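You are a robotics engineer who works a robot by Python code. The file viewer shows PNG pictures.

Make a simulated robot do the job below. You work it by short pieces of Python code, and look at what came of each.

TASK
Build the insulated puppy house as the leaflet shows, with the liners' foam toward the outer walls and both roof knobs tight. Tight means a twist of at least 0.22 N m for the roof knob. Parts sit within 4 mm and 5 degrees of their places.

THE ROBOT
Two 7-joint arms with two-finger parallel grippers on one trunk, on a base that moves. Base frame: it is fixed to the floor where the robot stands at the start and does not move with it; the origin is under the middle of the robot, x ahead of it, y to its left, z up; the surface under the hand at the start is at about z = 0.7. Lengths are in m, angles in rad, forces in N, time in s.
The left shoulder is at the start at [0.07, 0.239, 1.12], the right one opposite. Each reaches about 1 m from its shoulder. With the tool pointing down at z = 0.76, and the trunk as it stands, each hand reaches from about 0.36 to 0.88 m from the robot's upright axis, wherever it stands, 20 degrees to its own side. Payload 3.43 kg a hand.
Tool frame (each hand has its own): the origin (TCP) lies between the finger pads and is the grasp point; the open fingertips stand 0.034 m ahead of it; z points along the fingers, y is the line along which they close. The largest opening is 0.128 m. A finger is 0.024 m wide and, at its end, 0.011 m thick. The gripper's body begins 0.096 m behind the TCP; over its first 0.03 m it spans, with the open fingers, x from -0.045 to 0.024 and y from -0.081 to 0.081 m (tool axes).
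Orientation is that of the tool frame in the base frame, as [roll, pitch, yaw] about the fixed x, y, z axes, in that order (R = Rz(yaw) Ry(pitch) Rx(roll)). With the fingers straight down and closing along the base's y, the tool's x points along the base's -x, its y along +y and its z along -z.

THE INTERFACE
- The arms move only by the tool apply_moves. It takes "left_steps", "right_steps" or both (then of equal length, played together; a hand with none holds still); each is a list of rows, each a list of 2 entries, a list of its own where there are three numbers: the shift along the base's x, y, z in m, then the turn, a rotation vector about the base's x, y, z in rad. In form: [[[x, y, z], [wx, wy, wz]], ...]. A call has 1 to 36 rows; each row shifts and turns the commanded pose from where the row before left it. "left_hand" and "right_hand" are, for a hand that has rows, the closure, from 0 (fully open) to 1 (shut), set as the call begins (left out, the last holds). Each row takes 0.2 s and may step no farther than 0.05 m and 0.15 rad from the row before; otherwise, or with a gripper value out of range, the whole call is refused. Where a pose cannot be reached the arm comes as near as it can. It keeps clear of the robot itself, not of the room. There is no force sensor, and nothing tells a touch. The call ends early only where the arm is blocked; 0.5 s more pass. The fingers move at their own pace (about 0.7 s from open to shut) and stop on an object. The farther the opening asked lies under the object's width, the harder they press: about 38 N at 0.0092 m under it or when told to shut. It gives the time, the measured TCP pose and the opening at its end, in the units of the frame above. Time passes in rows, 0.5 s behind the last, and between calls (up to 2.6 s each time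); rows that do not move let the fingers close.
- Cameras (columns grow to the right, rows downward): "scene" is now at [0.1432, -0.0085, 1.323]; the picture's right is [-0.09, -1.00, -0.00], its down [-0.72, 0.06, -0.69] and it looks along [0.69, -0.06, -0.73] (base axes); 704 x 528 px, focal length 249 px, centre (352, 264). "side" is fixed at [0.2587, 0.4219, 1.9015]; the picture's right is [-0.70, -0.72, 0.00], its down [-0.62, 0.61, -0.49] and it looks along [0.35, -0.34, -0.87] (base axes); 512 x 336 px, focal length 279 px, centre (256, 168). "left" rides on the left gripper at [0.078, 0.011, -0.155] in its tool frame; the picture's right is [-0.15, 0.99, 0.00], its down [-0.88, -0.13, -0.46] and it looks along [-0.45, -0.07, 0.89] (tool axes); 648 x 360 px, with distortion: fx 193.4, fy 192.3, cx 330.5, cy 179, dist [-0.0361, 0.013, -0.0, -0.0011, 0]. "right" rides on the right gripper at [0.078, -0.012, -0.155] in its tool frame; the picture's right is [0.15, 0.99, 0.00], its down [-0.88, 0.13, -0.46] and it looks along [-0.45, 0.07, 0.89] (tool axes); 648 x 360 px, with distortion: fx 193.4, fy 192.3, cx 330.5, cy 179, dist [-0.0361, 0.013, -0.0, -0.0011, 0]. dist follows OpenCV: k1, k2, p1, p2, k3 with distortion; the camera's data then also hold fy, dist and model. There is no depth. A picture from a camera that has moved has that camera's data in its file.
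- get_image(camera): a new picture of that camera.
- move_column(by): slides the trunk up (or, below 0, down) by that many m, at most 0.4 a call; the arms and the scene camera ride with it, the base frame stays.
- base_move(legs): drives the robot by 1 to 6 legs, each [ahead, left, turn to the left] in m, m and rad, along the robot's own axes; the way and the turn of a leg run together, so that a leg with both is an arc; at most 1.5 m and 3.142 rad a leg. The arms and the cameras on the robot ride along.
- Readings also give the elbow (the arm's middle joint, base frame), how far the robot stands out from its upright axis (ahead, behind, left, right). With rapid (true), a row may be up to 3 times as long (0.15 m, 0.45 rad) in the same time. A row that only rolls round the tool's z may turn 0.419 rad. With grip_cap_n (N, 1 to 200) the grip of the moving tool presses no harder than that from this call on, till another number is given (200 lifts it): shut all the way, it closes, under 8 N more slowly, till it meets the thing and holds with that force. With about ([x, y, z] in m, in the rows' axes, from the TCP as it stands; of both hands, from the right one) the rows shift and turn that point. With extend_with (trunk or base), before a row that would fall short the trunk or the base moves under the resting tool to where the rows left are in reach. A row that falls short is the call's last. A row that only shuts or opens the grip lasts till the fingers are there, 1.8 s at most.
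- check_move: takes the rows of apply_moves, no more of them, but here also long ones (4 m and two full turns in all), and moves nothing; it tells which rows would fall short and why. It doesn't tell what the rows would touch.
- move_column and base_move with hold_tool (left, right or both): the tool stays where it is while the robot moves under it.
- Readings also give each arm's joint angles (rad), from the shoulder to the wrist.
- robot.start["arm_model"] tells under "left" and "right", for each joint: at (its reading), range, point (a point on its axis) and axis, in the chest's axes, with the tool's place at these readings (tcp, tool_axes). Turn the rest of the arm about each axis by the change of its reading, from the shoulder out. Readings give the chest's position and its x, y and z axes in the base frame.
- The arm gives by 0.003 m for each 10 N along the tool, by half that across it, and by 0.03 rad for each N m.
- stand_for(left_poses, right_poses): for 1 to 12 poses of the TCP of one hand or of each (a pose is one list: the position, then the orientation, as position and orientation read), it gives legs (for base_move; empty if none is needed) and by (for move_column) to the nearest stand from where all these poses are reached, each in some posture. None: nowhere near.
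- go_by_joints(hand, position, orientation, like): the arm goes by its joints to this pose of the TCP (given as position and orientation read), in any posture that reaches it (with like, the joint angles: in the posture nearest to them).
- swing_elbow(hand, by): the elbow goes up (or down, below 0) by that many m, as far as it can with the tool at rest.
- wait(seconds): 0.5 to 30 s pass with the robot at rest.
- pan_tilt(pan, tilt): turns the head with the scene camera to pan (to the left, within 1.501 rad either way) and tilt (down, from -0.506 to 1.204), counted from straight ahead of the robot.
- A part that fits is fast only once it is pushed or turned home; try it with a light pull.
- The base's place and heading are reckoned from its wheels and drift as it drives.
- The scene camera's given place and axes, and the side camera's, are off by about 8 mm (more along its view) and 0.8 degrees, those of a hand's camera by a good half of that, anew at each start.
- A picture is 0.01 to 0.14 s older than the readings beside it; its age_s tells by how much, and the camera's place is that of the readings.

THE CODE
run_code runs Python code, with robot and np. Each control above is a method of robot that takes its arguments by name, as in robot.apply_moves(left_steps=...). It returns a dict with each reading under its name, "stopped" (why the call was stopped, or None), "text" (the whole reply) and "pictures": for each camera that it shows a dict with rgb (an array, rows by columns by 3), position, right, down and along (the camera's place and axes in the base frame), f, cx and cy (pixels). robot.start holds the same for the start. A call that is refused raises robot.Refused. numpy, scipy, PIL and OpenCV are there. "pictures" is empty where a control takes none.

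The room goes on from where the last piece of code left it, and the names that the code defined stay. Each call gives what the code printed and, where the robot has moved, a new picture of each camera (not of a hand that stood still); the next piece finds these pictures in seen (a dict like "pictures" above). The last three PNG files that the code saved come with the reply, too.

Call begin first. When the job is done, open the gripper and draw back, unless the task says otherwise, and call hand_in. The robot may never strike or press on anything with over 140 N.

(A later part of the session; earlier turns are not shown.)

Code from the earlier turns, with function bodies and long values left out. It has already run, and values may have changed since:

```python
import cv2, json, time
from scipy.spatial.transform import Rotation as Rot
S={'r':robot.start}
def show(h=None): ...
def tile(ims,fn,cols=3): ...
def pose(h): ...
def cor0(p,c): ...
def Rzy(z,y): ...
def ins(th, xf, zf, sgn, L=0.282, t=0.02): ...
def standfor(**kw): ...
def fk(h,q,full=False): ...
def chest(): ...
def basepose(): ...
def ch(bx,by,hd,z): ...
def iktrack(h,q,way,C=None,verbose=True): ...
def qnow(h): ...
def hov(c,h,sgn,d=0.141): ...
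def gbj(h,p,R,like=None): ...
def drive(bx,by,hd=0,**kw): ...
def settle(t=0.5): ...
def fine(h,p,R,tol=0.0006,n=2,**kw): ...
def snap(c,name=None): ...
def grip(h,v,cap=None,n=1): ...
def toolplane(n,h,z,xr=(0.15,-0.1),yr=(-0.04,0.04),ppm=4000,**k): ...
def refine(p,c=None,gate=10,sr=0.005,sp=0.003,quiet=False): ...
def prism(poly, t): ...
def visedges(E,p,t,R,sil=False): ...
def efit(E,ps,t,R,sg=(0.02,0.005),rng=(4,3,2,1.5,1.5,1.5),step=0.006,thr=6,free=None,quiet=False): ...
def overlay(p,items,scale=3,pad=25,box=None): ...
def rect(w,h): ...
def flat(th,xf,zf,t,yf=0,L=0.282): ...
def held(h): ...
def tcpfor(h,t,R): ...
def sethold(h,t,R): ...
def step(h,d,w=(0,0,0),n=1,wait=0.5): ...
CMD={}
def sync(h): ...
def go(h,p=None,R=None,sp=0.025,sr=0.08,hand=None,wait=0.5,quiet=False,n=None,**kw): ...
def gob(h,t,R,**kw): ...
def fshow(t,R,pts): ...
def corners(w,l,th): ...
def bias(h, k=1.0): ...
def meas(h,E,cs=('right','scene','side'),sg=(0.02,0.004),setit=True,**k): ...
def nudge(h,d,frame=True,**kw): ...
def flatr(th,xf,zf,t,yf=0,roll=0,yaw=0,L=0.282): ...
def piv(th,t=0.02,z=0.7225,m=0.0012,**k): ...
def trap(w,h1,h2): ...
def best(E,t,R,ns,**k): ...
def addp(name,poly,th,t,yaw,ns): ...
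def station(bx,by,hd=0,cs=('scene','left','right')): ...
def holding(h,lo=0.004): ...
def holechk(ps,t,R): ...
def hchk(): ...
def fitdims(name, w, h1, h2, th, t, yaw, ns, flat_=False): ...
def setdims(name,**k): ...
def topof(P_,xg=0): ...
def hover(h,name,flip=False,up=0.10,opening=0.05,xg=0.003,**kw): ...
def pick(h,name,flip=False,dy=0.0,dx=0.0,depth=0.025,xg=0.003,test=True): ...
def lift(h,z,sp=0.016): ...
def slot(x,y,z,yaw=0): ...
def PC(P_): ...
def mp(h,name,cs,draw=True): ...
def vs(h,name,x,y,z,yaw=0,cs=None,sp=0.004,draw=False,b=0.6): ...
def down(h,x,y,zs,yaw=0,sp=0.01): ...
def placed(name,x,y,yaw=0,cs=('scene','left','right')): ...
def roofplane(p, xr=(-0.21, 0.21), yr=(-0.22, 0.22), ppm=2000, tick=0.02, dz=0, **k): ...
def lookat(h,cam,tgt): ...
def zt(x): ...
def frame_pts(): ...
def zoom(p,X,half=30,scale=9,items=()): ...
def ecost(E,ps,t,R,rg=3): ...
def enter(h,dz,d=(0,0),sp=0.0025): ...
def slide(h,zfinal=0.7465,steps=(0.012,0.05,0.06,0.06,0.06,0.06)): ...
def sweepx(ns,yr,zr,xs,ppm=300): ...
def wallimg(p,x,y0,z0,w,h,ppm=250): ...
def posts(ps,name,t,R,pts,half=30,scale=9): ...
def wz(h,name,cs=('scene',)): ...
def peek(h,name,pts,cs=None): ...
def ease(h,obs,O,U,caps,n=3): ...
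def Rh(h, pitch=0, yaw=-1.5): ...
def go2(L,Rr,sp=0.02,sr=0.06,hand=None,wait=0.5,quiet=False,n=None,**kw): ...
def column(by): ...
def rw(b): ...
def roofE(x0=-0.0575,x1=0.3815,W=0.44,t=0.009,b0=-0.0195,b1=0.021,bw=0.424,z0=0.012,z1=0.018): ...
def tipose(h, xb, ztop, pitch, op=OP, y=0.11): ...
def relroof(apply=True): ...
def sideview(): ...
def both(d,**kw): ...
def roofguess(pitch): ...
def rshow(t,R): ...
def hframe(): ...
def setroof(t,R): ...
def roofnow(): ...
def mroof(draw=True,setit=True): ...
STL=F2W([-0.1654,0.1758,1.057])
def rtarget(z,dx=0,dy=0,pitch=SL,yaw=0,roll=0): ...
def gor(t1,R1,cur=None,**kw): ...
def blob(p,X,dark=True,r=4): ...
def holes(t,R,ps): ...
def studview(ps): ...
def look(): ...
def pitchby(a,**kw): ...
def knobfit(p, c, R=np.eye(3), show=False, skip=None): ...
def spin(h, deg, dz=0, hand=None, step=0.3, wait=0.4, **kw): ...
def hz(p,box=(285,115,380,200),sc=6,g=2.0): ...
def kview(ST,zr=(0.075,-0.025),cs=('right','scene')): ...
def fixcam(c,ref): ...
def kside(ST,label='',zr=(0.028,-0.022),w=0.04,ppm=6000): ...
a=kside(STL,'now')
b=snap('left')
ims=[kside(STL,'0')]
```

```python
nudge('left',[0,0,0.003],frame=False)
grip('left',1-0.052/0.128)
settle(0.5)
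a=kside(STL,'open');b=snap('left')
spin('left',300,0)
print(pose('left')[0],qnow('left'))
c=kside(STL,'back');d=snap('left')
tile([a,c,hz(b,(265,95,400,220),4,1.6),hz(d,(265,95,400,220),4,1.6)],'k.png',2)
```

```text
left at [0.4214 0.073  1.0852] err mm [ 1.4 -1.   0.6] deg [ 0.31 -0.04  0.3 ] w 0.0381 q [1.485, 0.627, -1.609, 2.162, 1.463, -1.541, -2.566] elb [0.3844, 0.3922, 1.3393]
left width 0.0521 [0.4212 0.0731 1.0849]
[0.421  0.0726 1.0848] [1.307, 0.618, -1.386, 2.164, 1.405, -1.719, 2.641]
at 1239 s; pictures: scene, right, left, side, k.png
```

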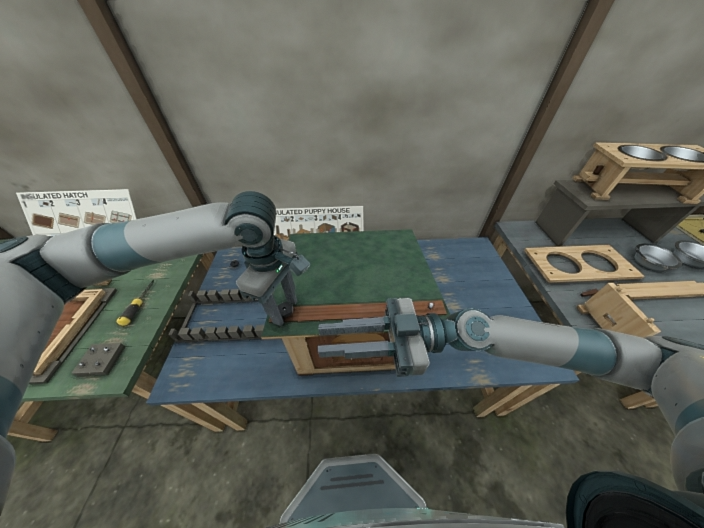

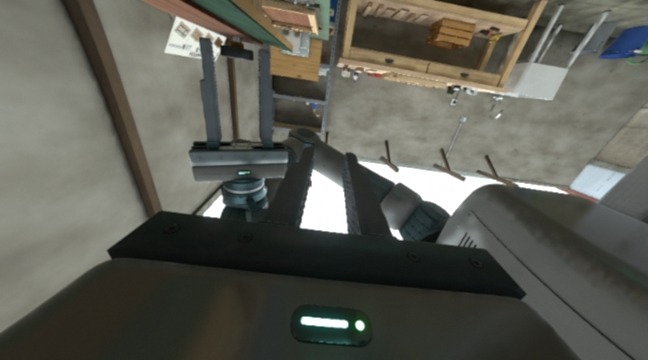

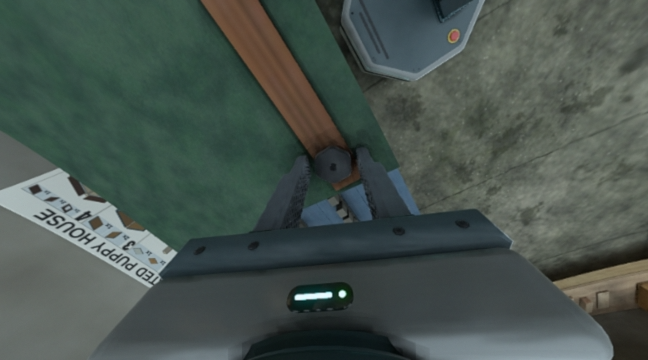

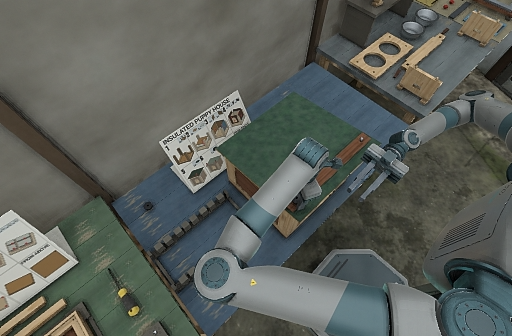

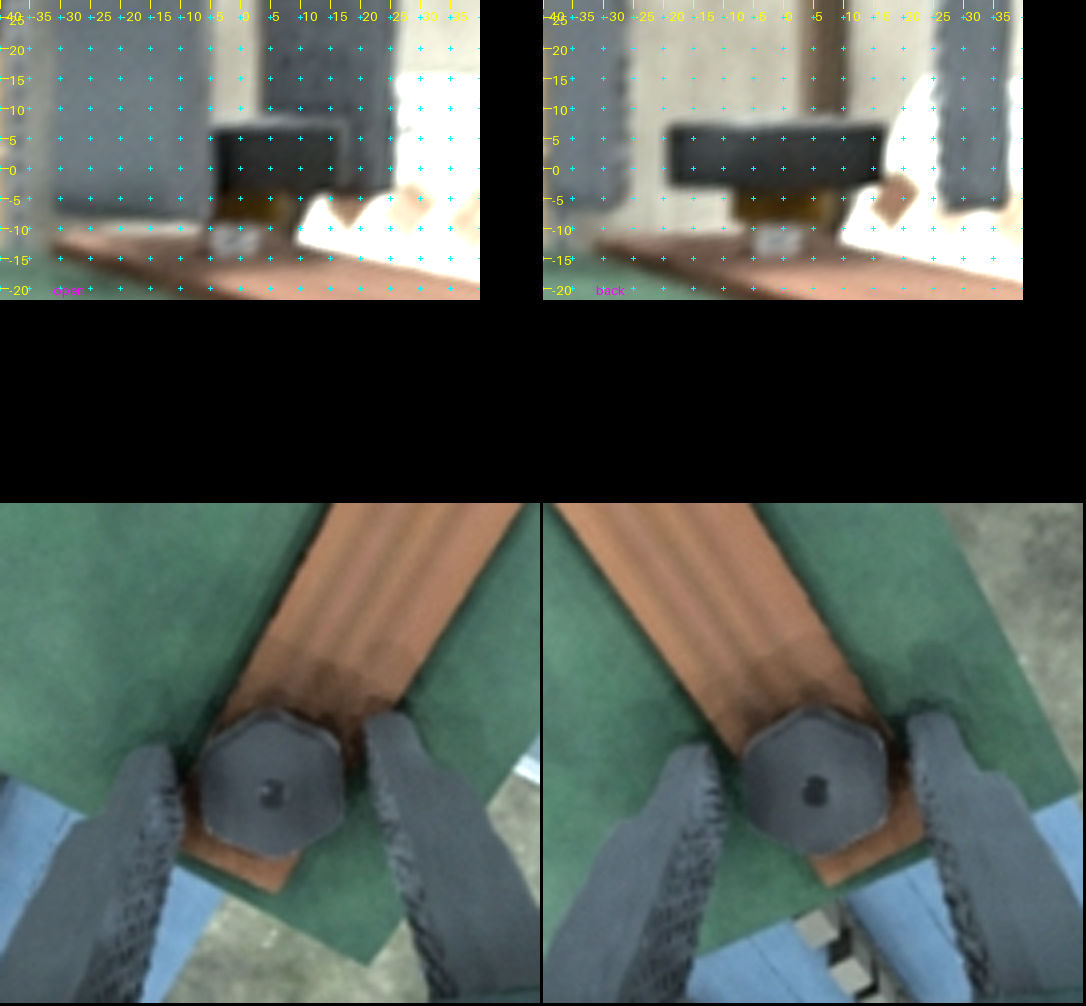

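```python
def yawlag(h='left'):
    p,R=pose(h);return Rot.from_matrix(R@CMD[h][1].T).as_rotvec(degrees=True)
def kturn(ST,deg,dz,step=0.2,label=''):
    spin('left',deg,dz,step=step)
    p,_=pose('left');print('turn',deg,'z',p[2].round(4),'cmd',CMD['left'][0][2].round(4),'lag',np.round(yawlag(),2),'w',S['r']['left_grip_width'],'q7',qnow('left')[6])
grip('left',1,cap=15,n=3);settle(0.5);print(S['r']['left_grip_width'],yawlag())
nudge('left',[0,0,-0.0012],frame=False)
ims=[kside(STL,'0')]
for k in range(5):
    kturn(STL,-60,-0.0002)
    ims.append(kside(STL,str(60*(k+1))))
    if abs(yawlag()[2])>1.5 or S['r']['left_grip_width']>0.0400: break
tile(ims,'k.png',3)
```

```text
left width 0.0383 [0.4209 0.0742 1.085 ]
0.0383 [ 0.35   -0.063  -0.1481]
left at [0.4209 0.0741 1.085 ] err mm [0.8 0.  1.6] deg [ 0.35 -0.06 -0.03] w 0.0383 q [1.306, 0.62, -1.386, 2.166, 1.403, -1.719, 2.642] elb [0.3756, 0.3912, 1.2814]
turn -60 z 1.0837 cmd 1.0832 lag [ 0.11 -0.22  0.15] w 0.0383 q7 1.606
turn -60 z 1.0835 cmd 1.083 lag [-0.32 -0.34 -0.08] w 0.0383 q7 0.562
turn -60 z 1.0844 cmd 1.0828 lag [-0.22  0.2   0.05] w 0.0383 q7 -0.483
turn -60 z 1.0843 cmd 1.0826 lag [-0.04  0.11  0.06] w 0.0383 q7 -1.525
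turn -60 z 1.0841 cmd 1.0824 lag [0.51 0.17 0.13] w 0.0383 q7 -2.566
at 1253 s; pictures: scene, right, left, side, k.png
```

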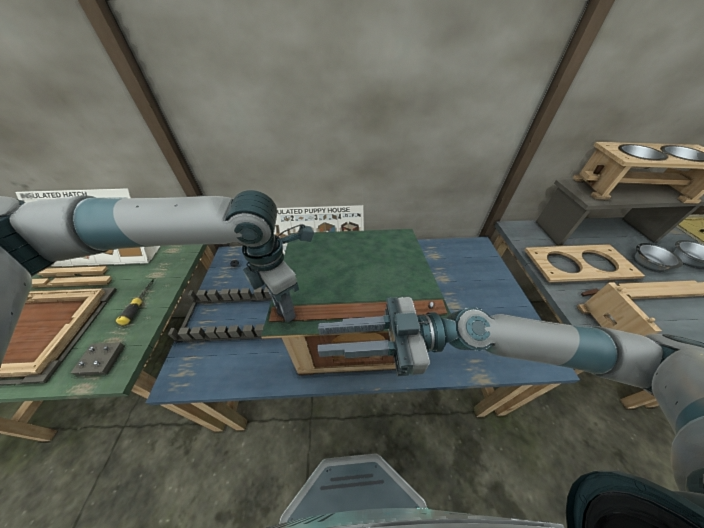

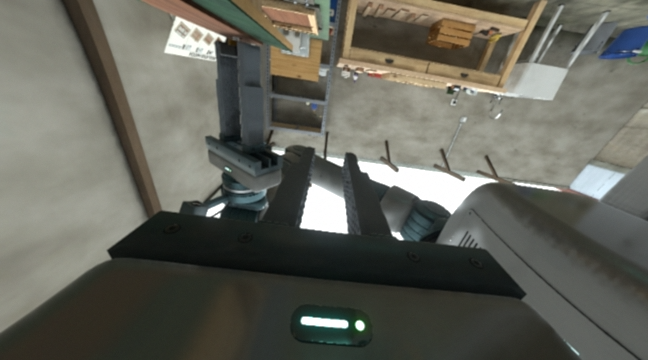

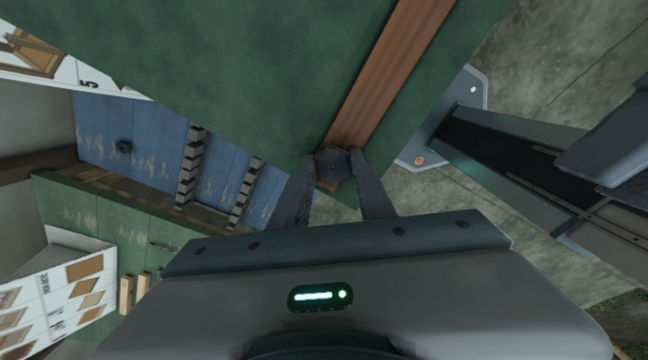

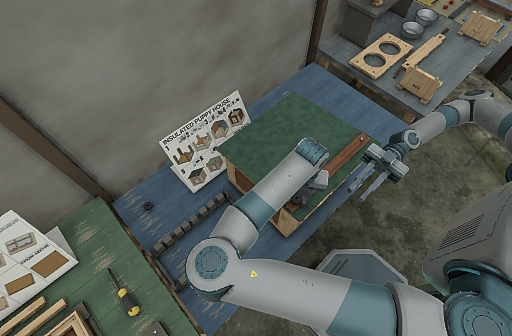

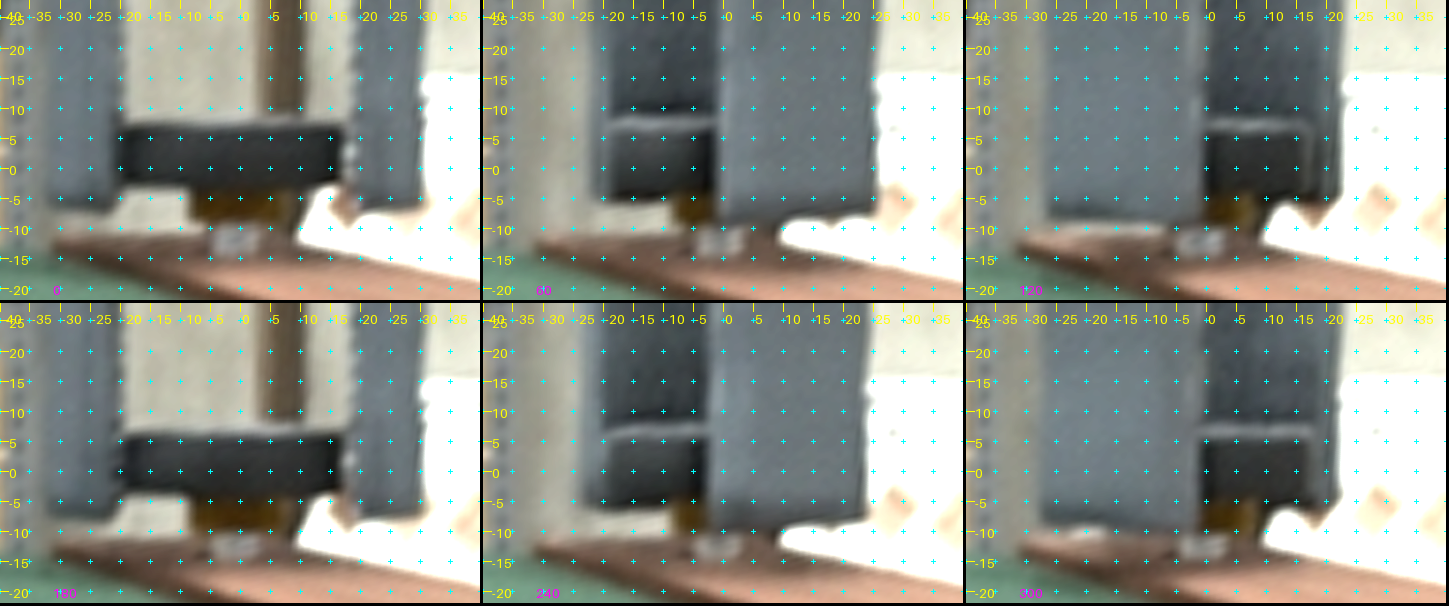

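```python
def stroke(ST,cap=15,press=0.001,n=5):
    nudge('left',[0,0,press],frame=False,quiet=True)
    grip('left',1-0.052/0.128);settle(0.5)
    spin('left',60*n,0)
    v=kside(ST,'before')
    grip('left',1,cap=cap,n=3);settle(0.5)
    w0=S['r']['left_grip_width']
    nudge('left',[0,0,-press],frame=False,quiet=True)
    for k in range(n*2):
        kturn(ST,-30,-0.000104,step=0.18)
        if yawlag()[2]>0.7 or S['r']['left_grip_width']>w0+0.0006: print('RESIST');return v,True
    return v,False
ims=[]
for s in range(2):
    v,res=stroke(STL);ims.append(v)
    if res: break
ims.append(kside(STL,'end'))
tile(ims,'k.png',3)
```

```text
left width 0.0523 [0.4214 0.0722 1.0838]
left width 0.0382 [0.4209 0.0718 1.0823]
turn -30 z 1.0837 cmd 1.0823 lag [0.15 0.24 0.06] w 0.0382 q7 2.124
turn -30 z 1.0818 cmd 1.0822 lag [ 0.01  0.29 -0.14] w 0.0382 q7 1.599
turn -30 z 1.0817 cmd 1.0821 lag [0.18 0.17 0.17] w 0.0382 q7 1.087
turn -30 z 1.0817 cmd 1.082 lag [ 0.04 -0.15  0.04] w 0.0382 q7 0.564
turn -30 z 1.0816 cmd 1.0819 lag [ 0.09 -0.31  0.18] w 0.0382 q7 0.044
turn -30 z 1.0828 cmd 1.0818 lag [ 0.22 -0.2   0.16] w 0.0382 q7 -0.475
turn -30 z 1.0827 cmd 1.0817 lag [0.11 0.01 0.2 ] w 0.0382 q7 -1.0
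turn -30 z 1.0811 cmd 1.0816 lag [-0.08 -0.18  0.06] w 0.0382 q7 -1.524
turn -30 z 1.081 cmd 1.0815 lag [-0.16 -0.12 -0.14] w 0.0382 q7 -2.047
turn -30 z 1.0804 cmd 1.0814 lag [-0.06 -0.22 -0.22] w 0.0382 q7 -2.573
left width 0.0523 [0.4216 0.0737 1.084 ]
left width 0.0383 [0.4209 0.0736 1.0837]
turn -30 z 1.0836 cmd 1.0813 lag [-0.01 -0.15  0.23] w 0.0383 q7 2.122
turn -30 z 1.0835 cmd 1.0812 lag [ 0.04 -0.11 -0.31] w 0.0383 q7 1.599
turn -30 z 1.0834 cmd 1.081 lag [-0.06  0.09 -0.11] w 0.0383 q7 1.077
turn -30 z 1.0833 cmd 1.0809 lag [-0.02  0.03  0.04] w 0.0383 q7 0.559
turn -30 z 1.0832 cmd 1.0808 lag [0.17 0.05 0.13] w 0.0383 q7 0.04
turn -30 z 1.083 cmd 1.0807 lag [0.04 0.08 0.1 ] w 0.0383 q7 -0.483
turn -30 z 1.0829 cmd 1.0806 lag [-0.07  0.16  0.08] w 0.0383 q7 -1.004
turn -30 z 1.0828 cmd 1.0805 lag [-0.02 -0.12  0.06] w 0.0383 q7 -1.522
turn -30 z 1.0827 cmd 1.0804 lag [0.05 0.04 0.15] w 0.0383 q7 -2.044
turn -30 z 1.0826 cmd 1.0803 lag [-0.16 -0.07  0.24] w 0.0383 q7 -2.567
at 1307 s; pictures: scene, right, side, k.png
```

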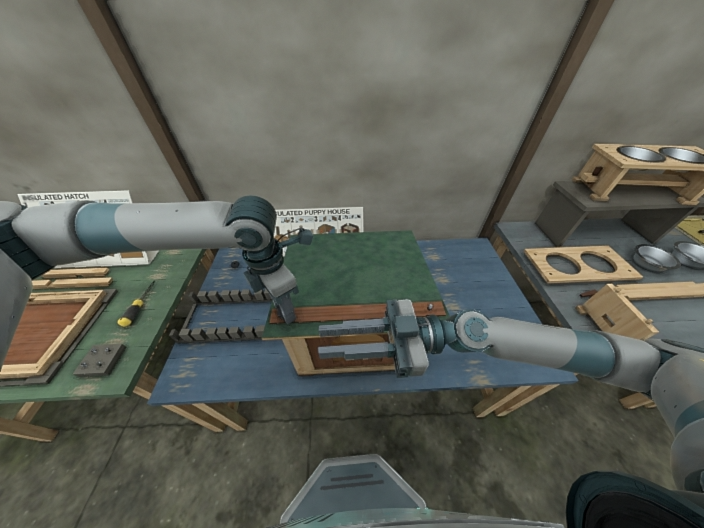

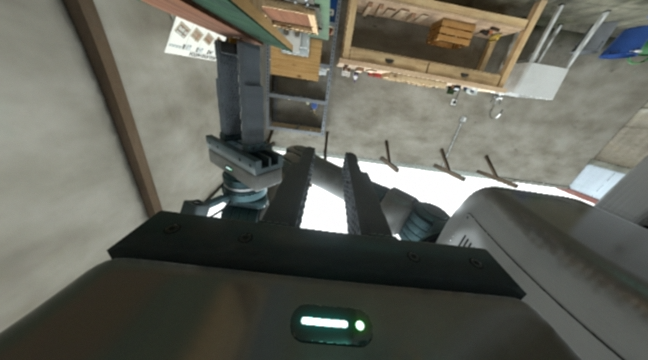

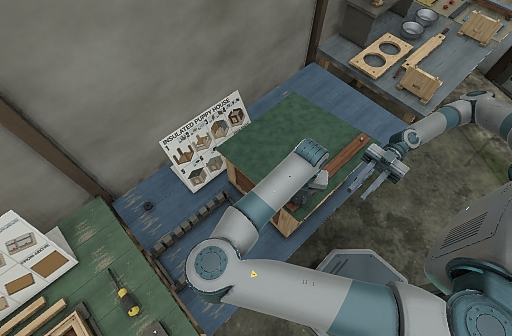

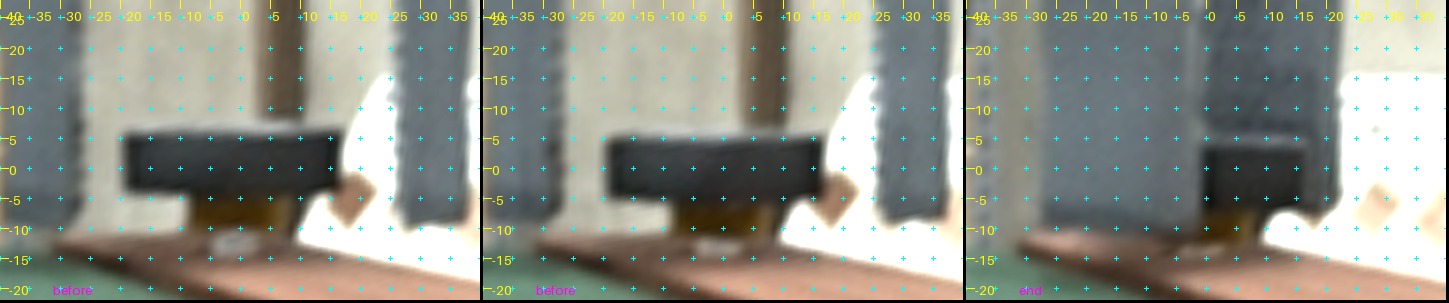

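```python
def stroke(ST,cap=15,press=0.001,n=5,up=0.0,sub=2):
    nudge('left',[0,0,press],frame=False,quiet=True)
    grip('left',1-0.052/0.128);settle(0.5)
    spin('left',60*n,up)
    v=kside(ST,'before')
    grip('left',1,cap=cap,n=3);settle(0.5)
    w0=S['r']['left_grip_width']
    nudge('left',[0,0,-press],frame=False,quiet=True)
    for k in range(n*sub):
        kturn(ST,-60/sub,-0.000208/sub,step=0.18)
        if yawlag()[2]>0.6 or S['r']['left_grip_width']>w0+0.0004: print('RESIST');return v,True
    return v,False
ims=[]
v,res=stroke(STL,up=0.0015,sub=3);ims.append(v)
if not res:
    v,res=stroke(STL,sub=5);ims.append(v)
ims.append(kside(STL,'end'))
b=snap('left');ims.append(hz(b,(265,95,400,220),3,1.6))
tile(ims,'k.png',3)
```

```text
left width 0.0521 [0.4225 0.0747 1.0834]
left width 0.0381 [0.4221 0.0728 1.0866]
turn -20.0 z 1.0866 cmd 1.0818 lag [0.35 0.02 0.31] w 0.0381 q7 2.299
turn -20.0 z 1.0865 cmd 1.0817 lag [0.21 0.04 0.49] w 0.0381 q7 1.951
turn -20.0 z 1.0864 cmd 1.0816 lag [ 0.22 -0.1   0.26] w 0.0381 q7 1.602
turn -20.0 z 1.0865 cmd 1.0815 lag [ 0.3  -0.14  0.31] w 0.0381 q7 1.264
turn -20.0 z 1.0865 cmd 1.0815 lag [ 0.07 -0.26  0.38] w 0.0381 q7 0.916
turn -20.0 z 1.0864 cmd 1.0814 lag [-0.18 -0.24  0.26] w 0.0381 q7 0.565
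turn -20.0 z 1.0863 cmd 1.0813 lag [-0.16 -0.08  0.38] w 0.0381 q7 0.216
turn -20.0 z 1.0843 cmd 1.0813 lag [-0.29 -0.01  0.33] w 0.0381 q7 -0.131
turn -20.0 z 1.0843 cmd 1.0812 lag [-0.33  0.11  0.33] w 0.0381 q7 -0.482
turn -20.0 z 1.0842 cmd 1.0811 lag [-0.15  0.1   0.28] w 0.0381 q7 -0.829
turn -20.0 z 1.0841 cmd 1.0811 lag [-0.2   0.35  0.46] w 0.0381 q7 -1.173
turn -20.0 z 1.0844 cmd 1.081 lag [-0.11  0.22  0.23] w 0.0381 q7 -1.524
turn -20.0 z 1.0844 cmd 1.0809 lag [0.   0.36 0.23] w 0.0381 q7 -1.869
turn -20.0 z 1.0843 cmd 1.0808 lag [0.15 0.38 0.41] w 0.0381 q7 -2.217
turn -20.0 z 1.0842 cmd 1.0808 lag [0.27 0.01 0.01] w 0.0381 q7 -2.571
left width 0.0522 [0.4212 0.0727 1.0853]
left width 0.0379 [0.4213 0.0735 1.0857]
turn -12.0 z 1.0857 cmd 1.0807 lag [ 0.13 -0.21  0.33] w 0.0379 q7 2.438
turn -12.0 z 1.0856 cmd 1.0807 lag [ 0.07 -0.39  0.42] w 0.0379 q7 2.236
turn -12.0 z 1.0855 cmd 1.0807 lag [ 0.09 -0.08  0.5 ] w 0.0379 q7 2.026
turn -12.0 z 1.0865 cmd 1.0806 lag [ 0.07 -0.34  0.3 ] w 0.0379 q7 1.819
turn -12.0 z 1.0865 cmd 1.0806 lag [ 0.12 -0.33  0.32] w 0.0379 q7 1.611
turn -12.0 z 1.0864 cmd 1.0805 lag [-0.06 -0.22  0.34] w 0.0379 q7 1.403
turn -12.0 z 1.0864 cmd 1.0805 lag [-0.2  -0.48  0.36] w 0.0379 q7 1.196
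turn -12.0 z 1.0863 cmd 1.0804 lag [-0.23 -0.33  0.44] w 0.0379 q7 0.986
turn -12.0 z 1.0862 cmd 1.0804 lag [-0.26 -0.23  0.35] w 0.0379 q7 0.775
turn -12.0 z 1.0862 cmd 1.0804 lag [-0.5  -0.39  0.38] w 0.0379 q7 0.569
turn -12.0 z 1.0862 cmd 1.0803 lag [-0.25 -0.14  0.35] w 0.0379 q7 0.36
turn -12.0 z 1.0861 cmd 1.0803 lag [-0.3   0.03  0.31] w 0.0379 q7 0.147
turn -12.0 z 1.0861 cmd 1.0802 lag [-0.34 -0.03  0.11] w 0.0379 q7 -0.065
turn -12.0 z 1.086 cmd 1.0802 lag [-0.12  0.    0.14] w 0.0379 q7 -0.271
turn -12.0 z 1.086 cmd 1.0802 lag [-0.35  0.19  0.05] w 0.0379 q7 -0.485
turn -12.0 z 1.0861 cmd 1.0801 lag [-0.24  0.06  0.53] w 0.0379 q7 -0.681
turn -12.0 z 1.086 cmd 1.0801 lag [-0.14  0.03  0.15] w 0.0379 q7 -0.895
turn -12.0 z 1.086 cmd 1.08 lag [-0.21  0.08  0.52] w 0.0379 q7 -1.103
turn -12.0 z 1.0859 cmd 1.08 lag [-0.1   0.21  0.38] w 0.0379 q7 -1.312
turn -12.0 z 1.0843 cmd 1.0799 lag [0.24 0.31 0.17] w 0.038 q7 -1.522
turn -12.0 z 1.0837 cmd 1.0799 lag [ 0.07 -0.18  0.48] w 0.0372 q7 -1.723
turn -12.0 z 1.0837 cmd 1.0799 lag [-0.02 -0.17  0.34] w 0.0372 q7 -1.932
turn -12.0 z 1.0837 cmd 1.0798 lag [-0.05  0.1   0.42] w 0.0372 q7 -2.145
turn -12.0 z 1.0837 cmd 1.0798 lag [-0.19  0.02  0.39] w 0.0377 q7 -2.353
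turn -12.0 z 1.0832 cmd 1.0797 lag [-0.1   0.25  0.24] w 0.0383 q7 -2.569
at 1385 s; pictures: scene, side, k.png
```

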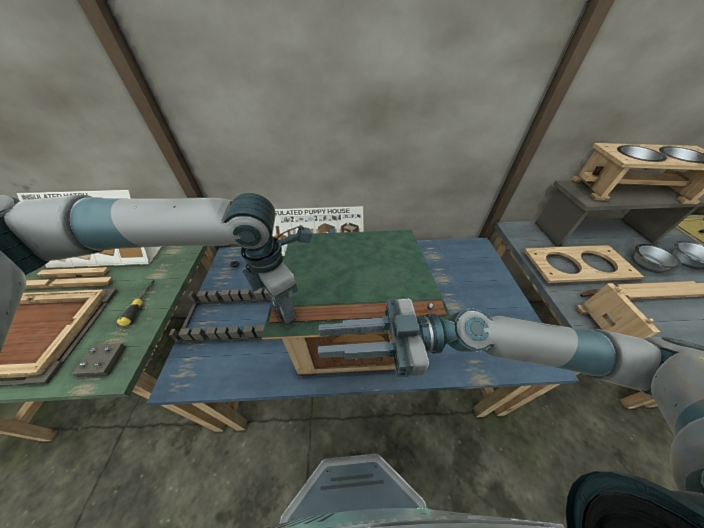

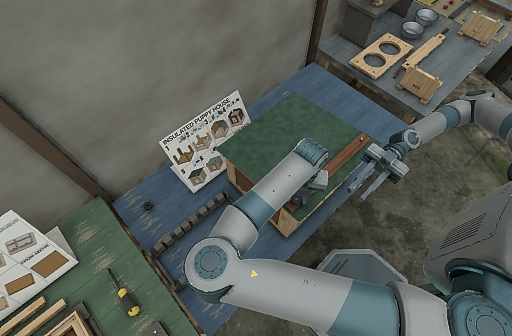

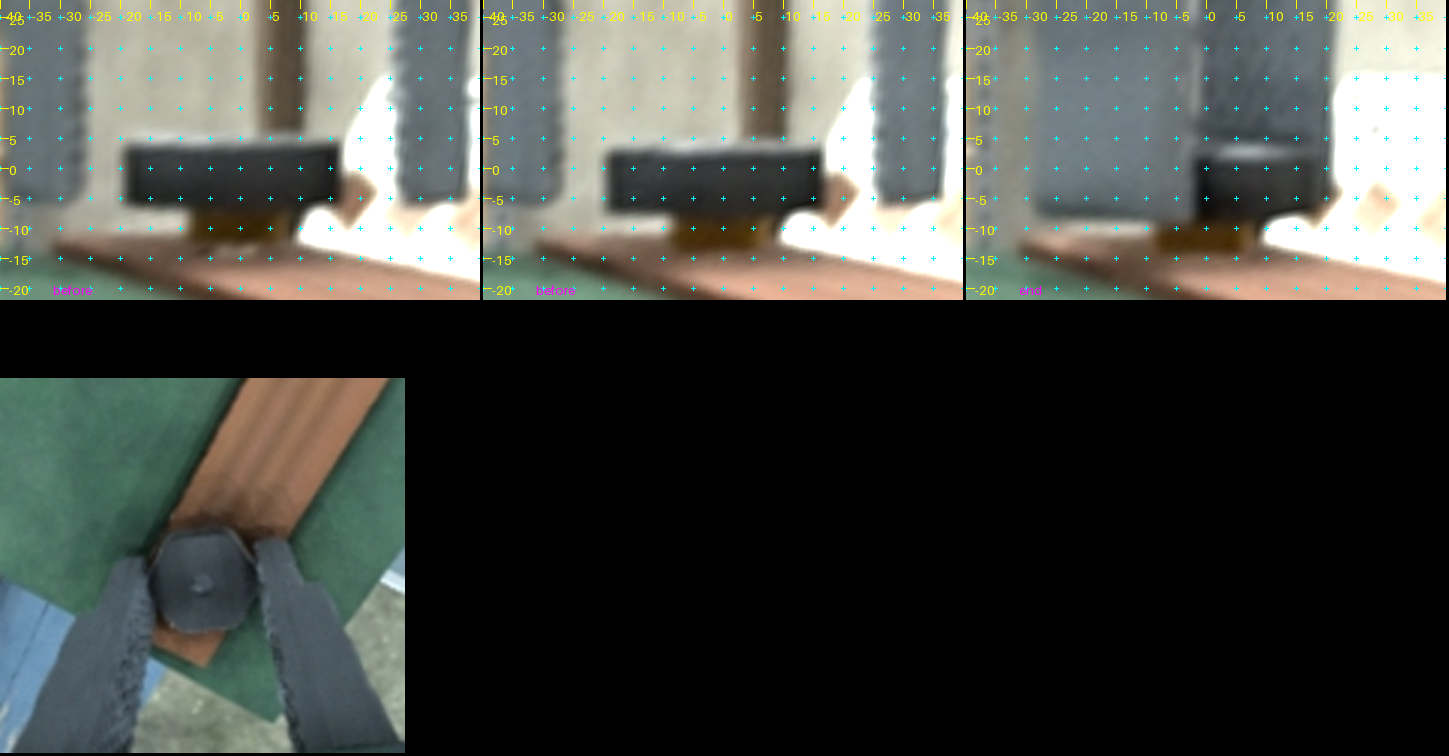

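```python
def imrot(A,B,h='left'):
    # rotation of the hand about its tool z between two hand pictures (deg, + = anticlockwise from above), from features on the roof plane z=1.04
    ga=cv2.cvtColor(A['rgb'],cv2.COLOR_RGB2GRAY);gb=cv2.cvtColor(B['rgb'],cv2.COLOR_RGB2GRAY)
    m=np.zeros_like(ga);m[5:205,20:628]=255;m[135:,250:420]=0
    pts=cv2.goodFeaturesToTrack(ga,400,0.01,6,mask=m)
    nb,st,er=cv2.calcOpticalFlowPyrLK(ga,gb,pts,None,winSize=(21,21),maxLevel=3,criteria=(3,50,0.001))
    ok=st.ravel()==1;a=pts[ok,0].astype(float);b=nb[ok,0].astype(float)
    K=np.array([[193.4,0,330.5],[0,192.3,179],[0,0,1]]);D=np.array([-0.0361,0.013,0,-0.0011,0])
    def rays(u):
        x=cv2.undistortPoints(u[:,None],K,D)[:,0];v=np.c_[x,np.ones(len(x))]
        v=v@np.array([A['right'],A['down'],A['along']]);return v/np.linalg.norm(v,axis=1,keepdims=True)
    va,vb=rays(a),rays(b);C=np.array(A['position']);P=A['tcp'][h][0]
    # depth: roof where the ray hits it, else bench / floor
    X=[]
    for v in va:
        x=C+v*(1.035-C[2])/v[2]
        if not(0.355<x[0]<0.80 and -0.33<x[1]<0.12):
            x=C+v*(0.72-C[2])/v[2]
            if x[0]<0.33: x=C+v*(0-C[2])/v[2]
        X.append(x if v[2]<-0.1 else C+v*2)
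    X=np.array(X)
    from scipy.optimize import least_squares
    def f(x):
        R=Rot.from_rotvec(x[:3]).as_matrix();C2=P+R@(C-P)+x[3:]
        w=(X-C2)@R;w/=np.linalg.norm(w,axis=1,keepdims=True);return ((w-vb)*193).ravel()
    s=least_squares(f,np.zeros(6),loss='soft_l1',f_scale=0.15)
    print('n',len(X),'rot deg',np.round(np.degrees(s.x[:3]),2),'shift mm',np.round(s.x[3:]*1000,1),'res',np.median(abs(s.fun)).round(3))
    return np.degrees(s.x[2])
A=snap('left');print(yawlag(),qnow('left'))
grip('left',1-0.052/0.128);settle(0.8)
B=snap('left');print(yawlag(),qnow('left'))
spin('left',12,0,step=0.18);spin('left',-12,0,step=0.18)
C_=snap('left');print(yawlag(),qnow('left'))
imrot(B,A);imrot(C_,A);imrot(C_,B)
tile([hz(A,(285,115,380,200),5,1.8),hz(B,(285,115,380,200),5,1.8),kside(STL,'open')],'k.png',3)
```

```text
[-0.1045  0.2482  0.2415] [1.513, 0.634, -1.651, 2.164, 1.47, -1.501, -2.569]
left width 0.0522 [0.4212 0.0749 1.0841]
[-0.1931 -0.0243  0.2985] [1.513, 0.634, -1.651, 2.168, 1.463, -1.499, -2.564]
[-0.0056  0.1076  0.1841] [1.508, 0.628, -1.646, 2.166, 1.464, -1.506, -2.562]
n 163 rot deg [ 0.02  0.4  -0.  ] shift mm [-1.3  0.2 -0.1] res 0.041
n 180 rot deg [-0.01  0.21 -0.02] shift mm [-0.1  1.2 -0.3] res 0.06
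n 180 rot deg [-0.03 -0.2  -0.03] shift mm [ 1.1  1.  -0. ] res 0.055
at 1390 s; pictures: scene, right, left, side, k.png
```

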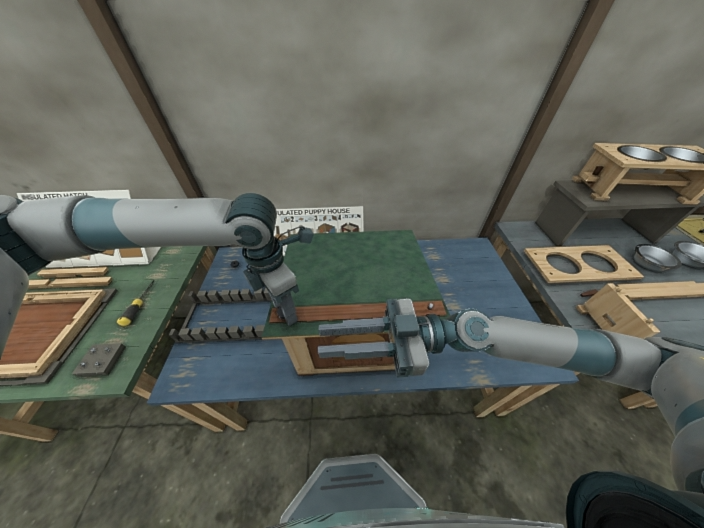

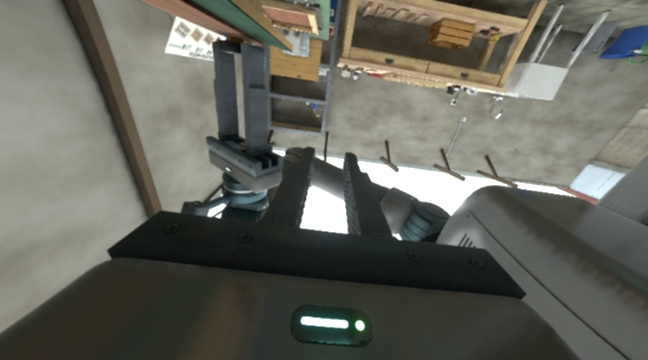

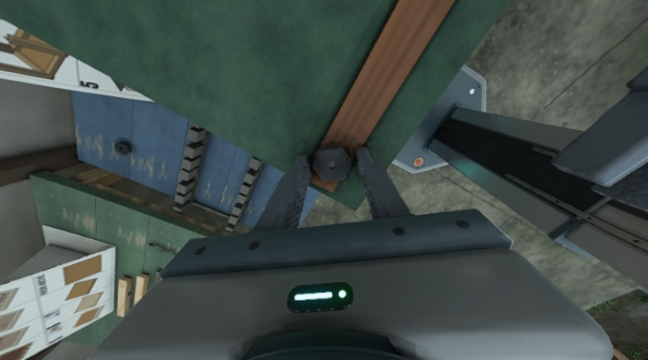

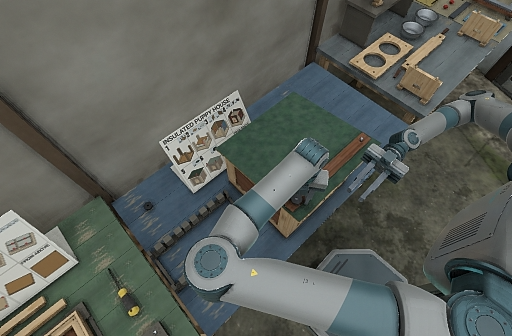

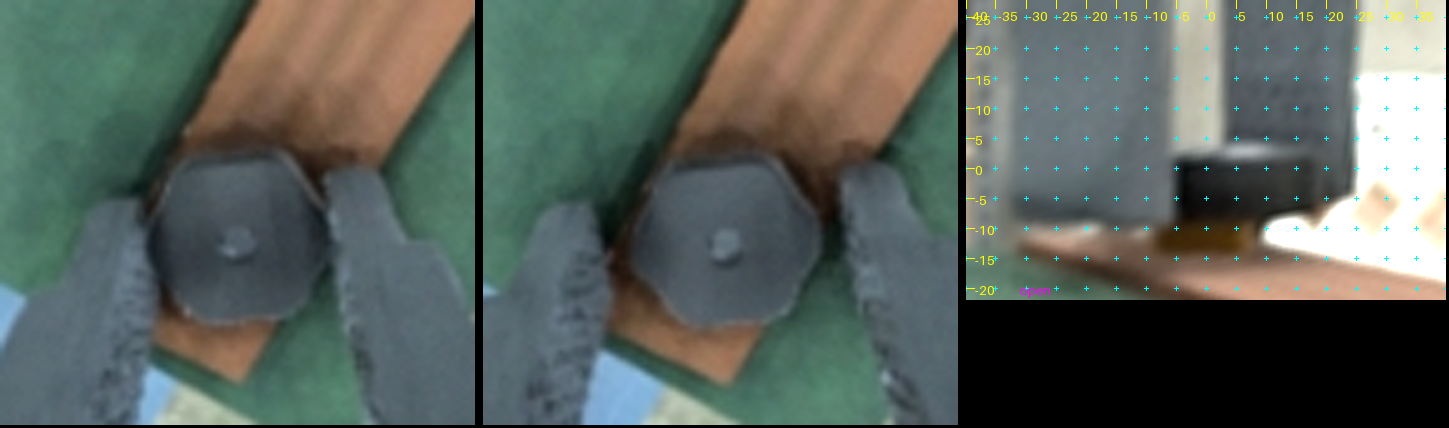

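```python
spin('left',270,0)
A=snap('left');print(pose('left')[0],yawlag(),qnow('left'),chest())
knobfit(A,[STL[0],STL[1],STL[2]+0.0025])
tile([hz(A,(285,115,380,200),5,1.8),kside(STL,'open')],'k.png',3)
```

```text
[0.4217 0.0729 1.0856] [0.0885 0.1324 0.2869] [1.33, 0.625, -1.422, 2.162, 1.41, -1.682, 2.124] (array([-0.055 , -0.0612,  1.3718]), array([[ 1.    , -0.0064,  0.0034],
       [ 0.0064,  1.    , -0.0003],
       [-0.0034,  0.0004,  1.    ]]))
knob [0.4211 0.0734 1.0595] r 20.0 amp 0.72 lobe at -28.1 deg, flats at 1.9
at 1394 s; pictures: scene, left, side, k.png
```

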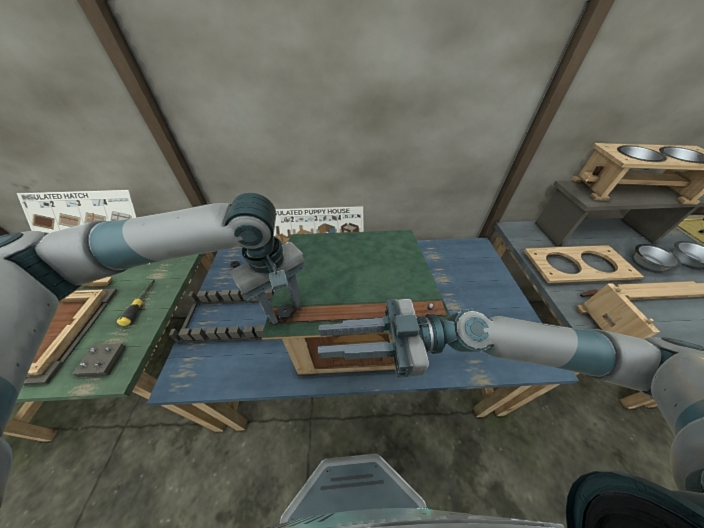

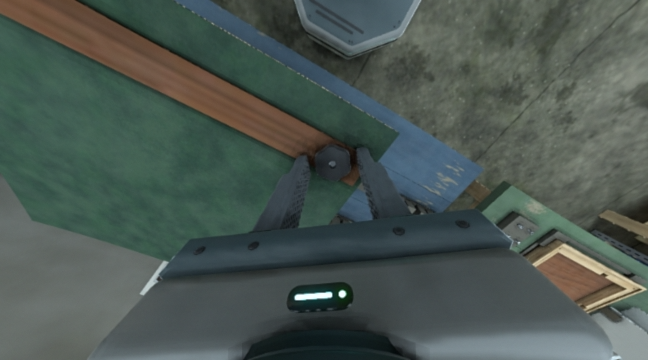

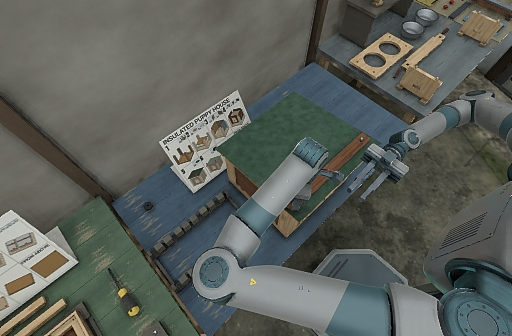

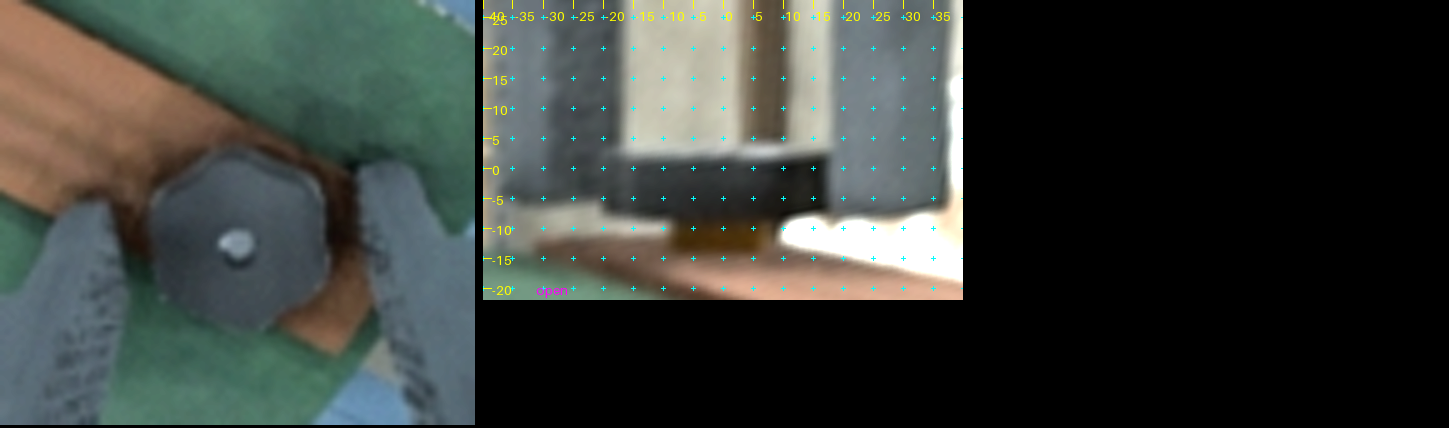

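```python
nudge('left',[0,0,-0.0035],frame=False)
spin('left',-3,0)
A0=snap('left');v0=kside(STL,'open')
KC=[0.4211,0.0734,1.0595]
knobfit(A0,KC)
grip('left',1,cap=30,n=3);settle(0.5)
prev=snap('left');print(S['r']['left_grip_width'],yawlag());knobfit(prev,KC)
ims=[v0,hz(prev,(285,115,380,200),4,1.8)];cum=0
for k in range(4):
    kturn(STL,-4,0,step=0.05)
    p=snap('left');cum+=imrot(prev,p)+4;print('   cum lag %.2f'%cum);knobfit(p,KC);prev=p
    ims.append(hz(p,(285,115,380,200),4,1.8))
    if cum>1.0: break
tile(ims,'k.png',3)
```

```text
left at [0.4217 0.0733 1.0819] err mm [ 1.7 -0.7  5.7] deg [0.09 0.13 0.29] w 0.0522 q [1.325, 0.627, -1.426, 2.162, 1.403, -1.681, 2.124] elb [0.3745, 0.391, 1.2909]
knob [0.4193 0.0722 1.0595] r 20.0 amp 0.66 lobe at -27.4 deg, flats at 2.6
left width 0.0378 [0.4217 0.073  1.0822]
0.0378 [-0.0341 -0.2246  0.422 ]
knob [0.4191 0.0724 1.0595] r 20.3 amp 0.79 lobe at -27.2 deg, flats at 2.8
turn -4 z 1.0829 cmd 1.0762 lag [ 0.08 -0.22  0.7 ] w 0.0381 q7 2.014
n 387 rot deg [ 0.02 -0.03 -3.62] shift mm [-0.3 -1.8 -1. ] res 0.141
   cum lag 0.38
knob [0.4194 0.0719 1.0595] r 20.1 amp 0.86 lobe at -28.0 deg, flats at 2.0
turn -4 z 1.0829 cmd 1.0762 lag [-0.14 -0.19  0.52] w 0.0377 q7 1.939
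n 388 rot deg [-0.03  0.03 -4.33] shift mm [-0.2 -0.7 -1. ] res 0.103
   cum lag 0.05
knob [0.4207 0.0715 1.0595] r 20.2 amp 0.90 lobe at 30.0 deg, flats at 60.0
turn -4 z 1.083 cmd 1.0762 lag [-0.13 -0.23  0.39] w 0.0377 q7 1.866
n 393 rot deg [ 0.08  0.08 -4.09] shift mm [ 0.5 -2.4  0.8] res 0.152
   cum lag -0.04
knob [0.4216 0.0717 1.0595] r 20.1 amp 0.97 lobe at 22.0 deg, flats at 52.0
turn -4 z 1.0818 cmd 1.0762 lag [-0.31 -0.09  0.67] w 0.0372 q7 1.798
n 317 rot deg [-0.07 -0.   -3.53] shift mm [ 1.2  0.6 -1.5] res 0.317
   cum lag 0.43
knob [0.4222 0.0704 1.0595] r 19.6 amp 0.84 lobe at 22.5 deg, flats at 52.5
at 1403 s; pictures: scene, left, side, k.png
```

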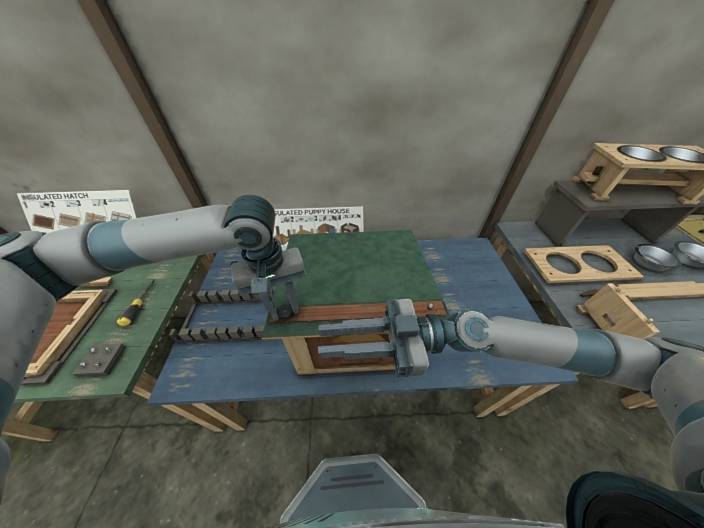

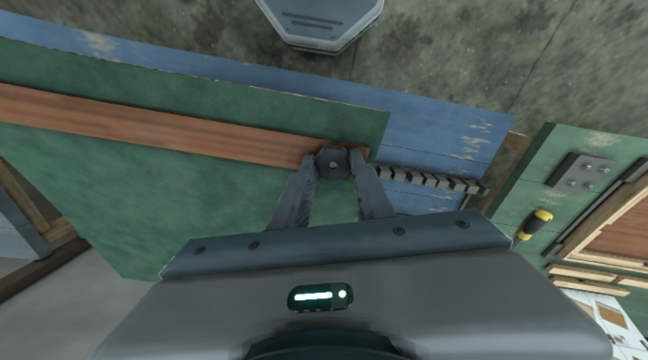

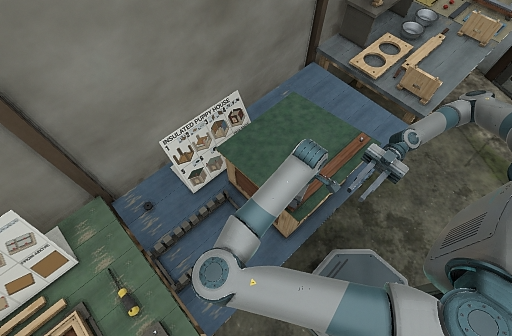

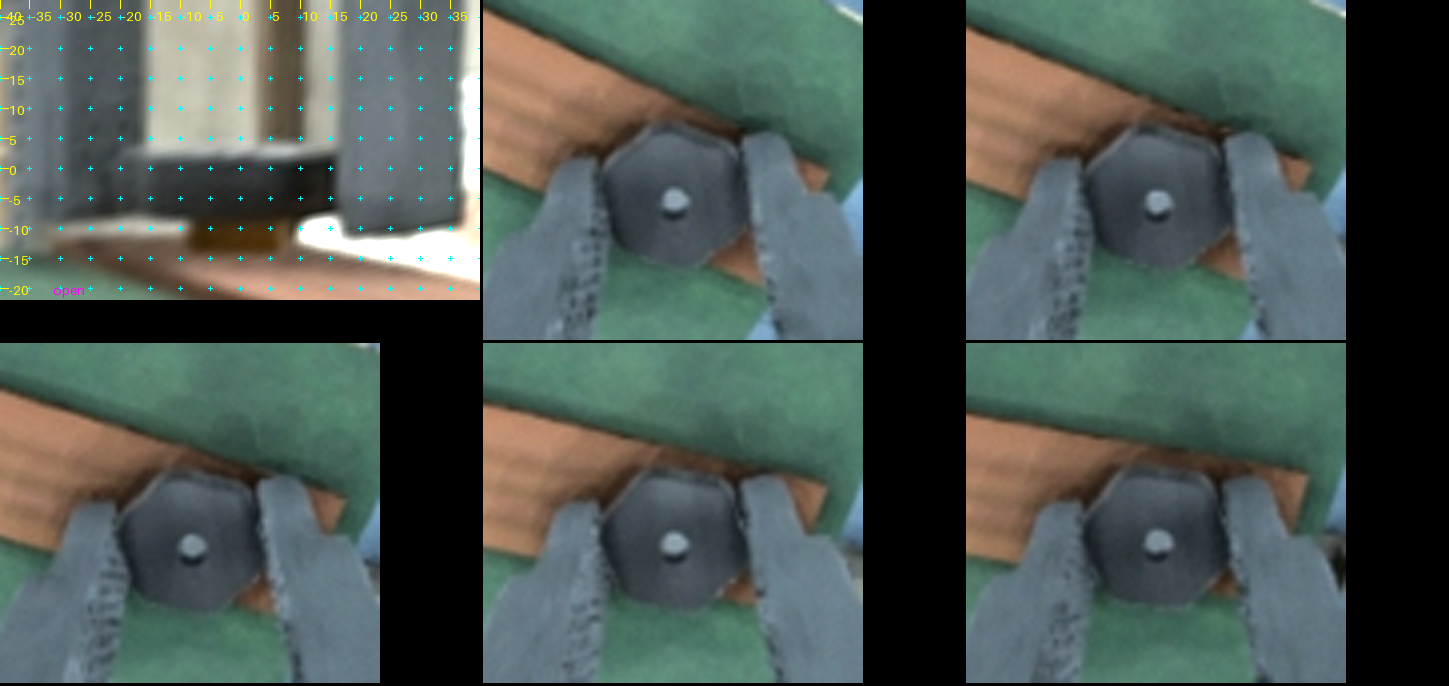

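```python
L=snap('left')
grip('left',1-0.052/0.128);settle(0.8)
B=snap('left');imrot(B,L);knobfit(B,KC)
spin('left',16,0,step=0.1)
B2=snap('left');knobfit(B2,KC);imrot(A0,B2)
print(S['r'].keys())
tile([hz(A0,(285,115,380,200),5,1.8),hz(B2,(285,115,380,200),5,1.8),hz(B,(285,115,380,200),5,1.8)],'k.png',3)
```

```text
left width 0.0522 [0.4201 0.0739 1.0813]
n 400 rot deg [-0.04 -0.06  0.58] shift mm [ 0.6 -0.5  0.6] res 0.036
knob [0.4223 0.0721 1.0595] r 19.8 amp 0.34 lobe at 26.3 deg, flats at 56.3
knob [0.4219 0.0709 1.0595] r 20.1 amp 0.65 lobe at -29.1 deg, flats at 0.9
n 400 rot deg [-0.09  0.31 -0.16] shift mm [-0.7  0.8 -0.2] res 0.054
dict_keys(['stopped', 'text', 'time', 'left_position', 'left_orientation', 'left_grip_width', 'left_joint angles', 'left_elbow', 'right_position', 'right_orientation', 'right_grip_width', 'right_joint angles', 'right_elbow', 'trunk travel left (down, up)', 'robot x, y, heading', 'stands out', 'chest position', 'chest axes', 'head pan, tilt', 'pictures'])
at 1406 s; pictures: scene, right, left, side, k.png
```

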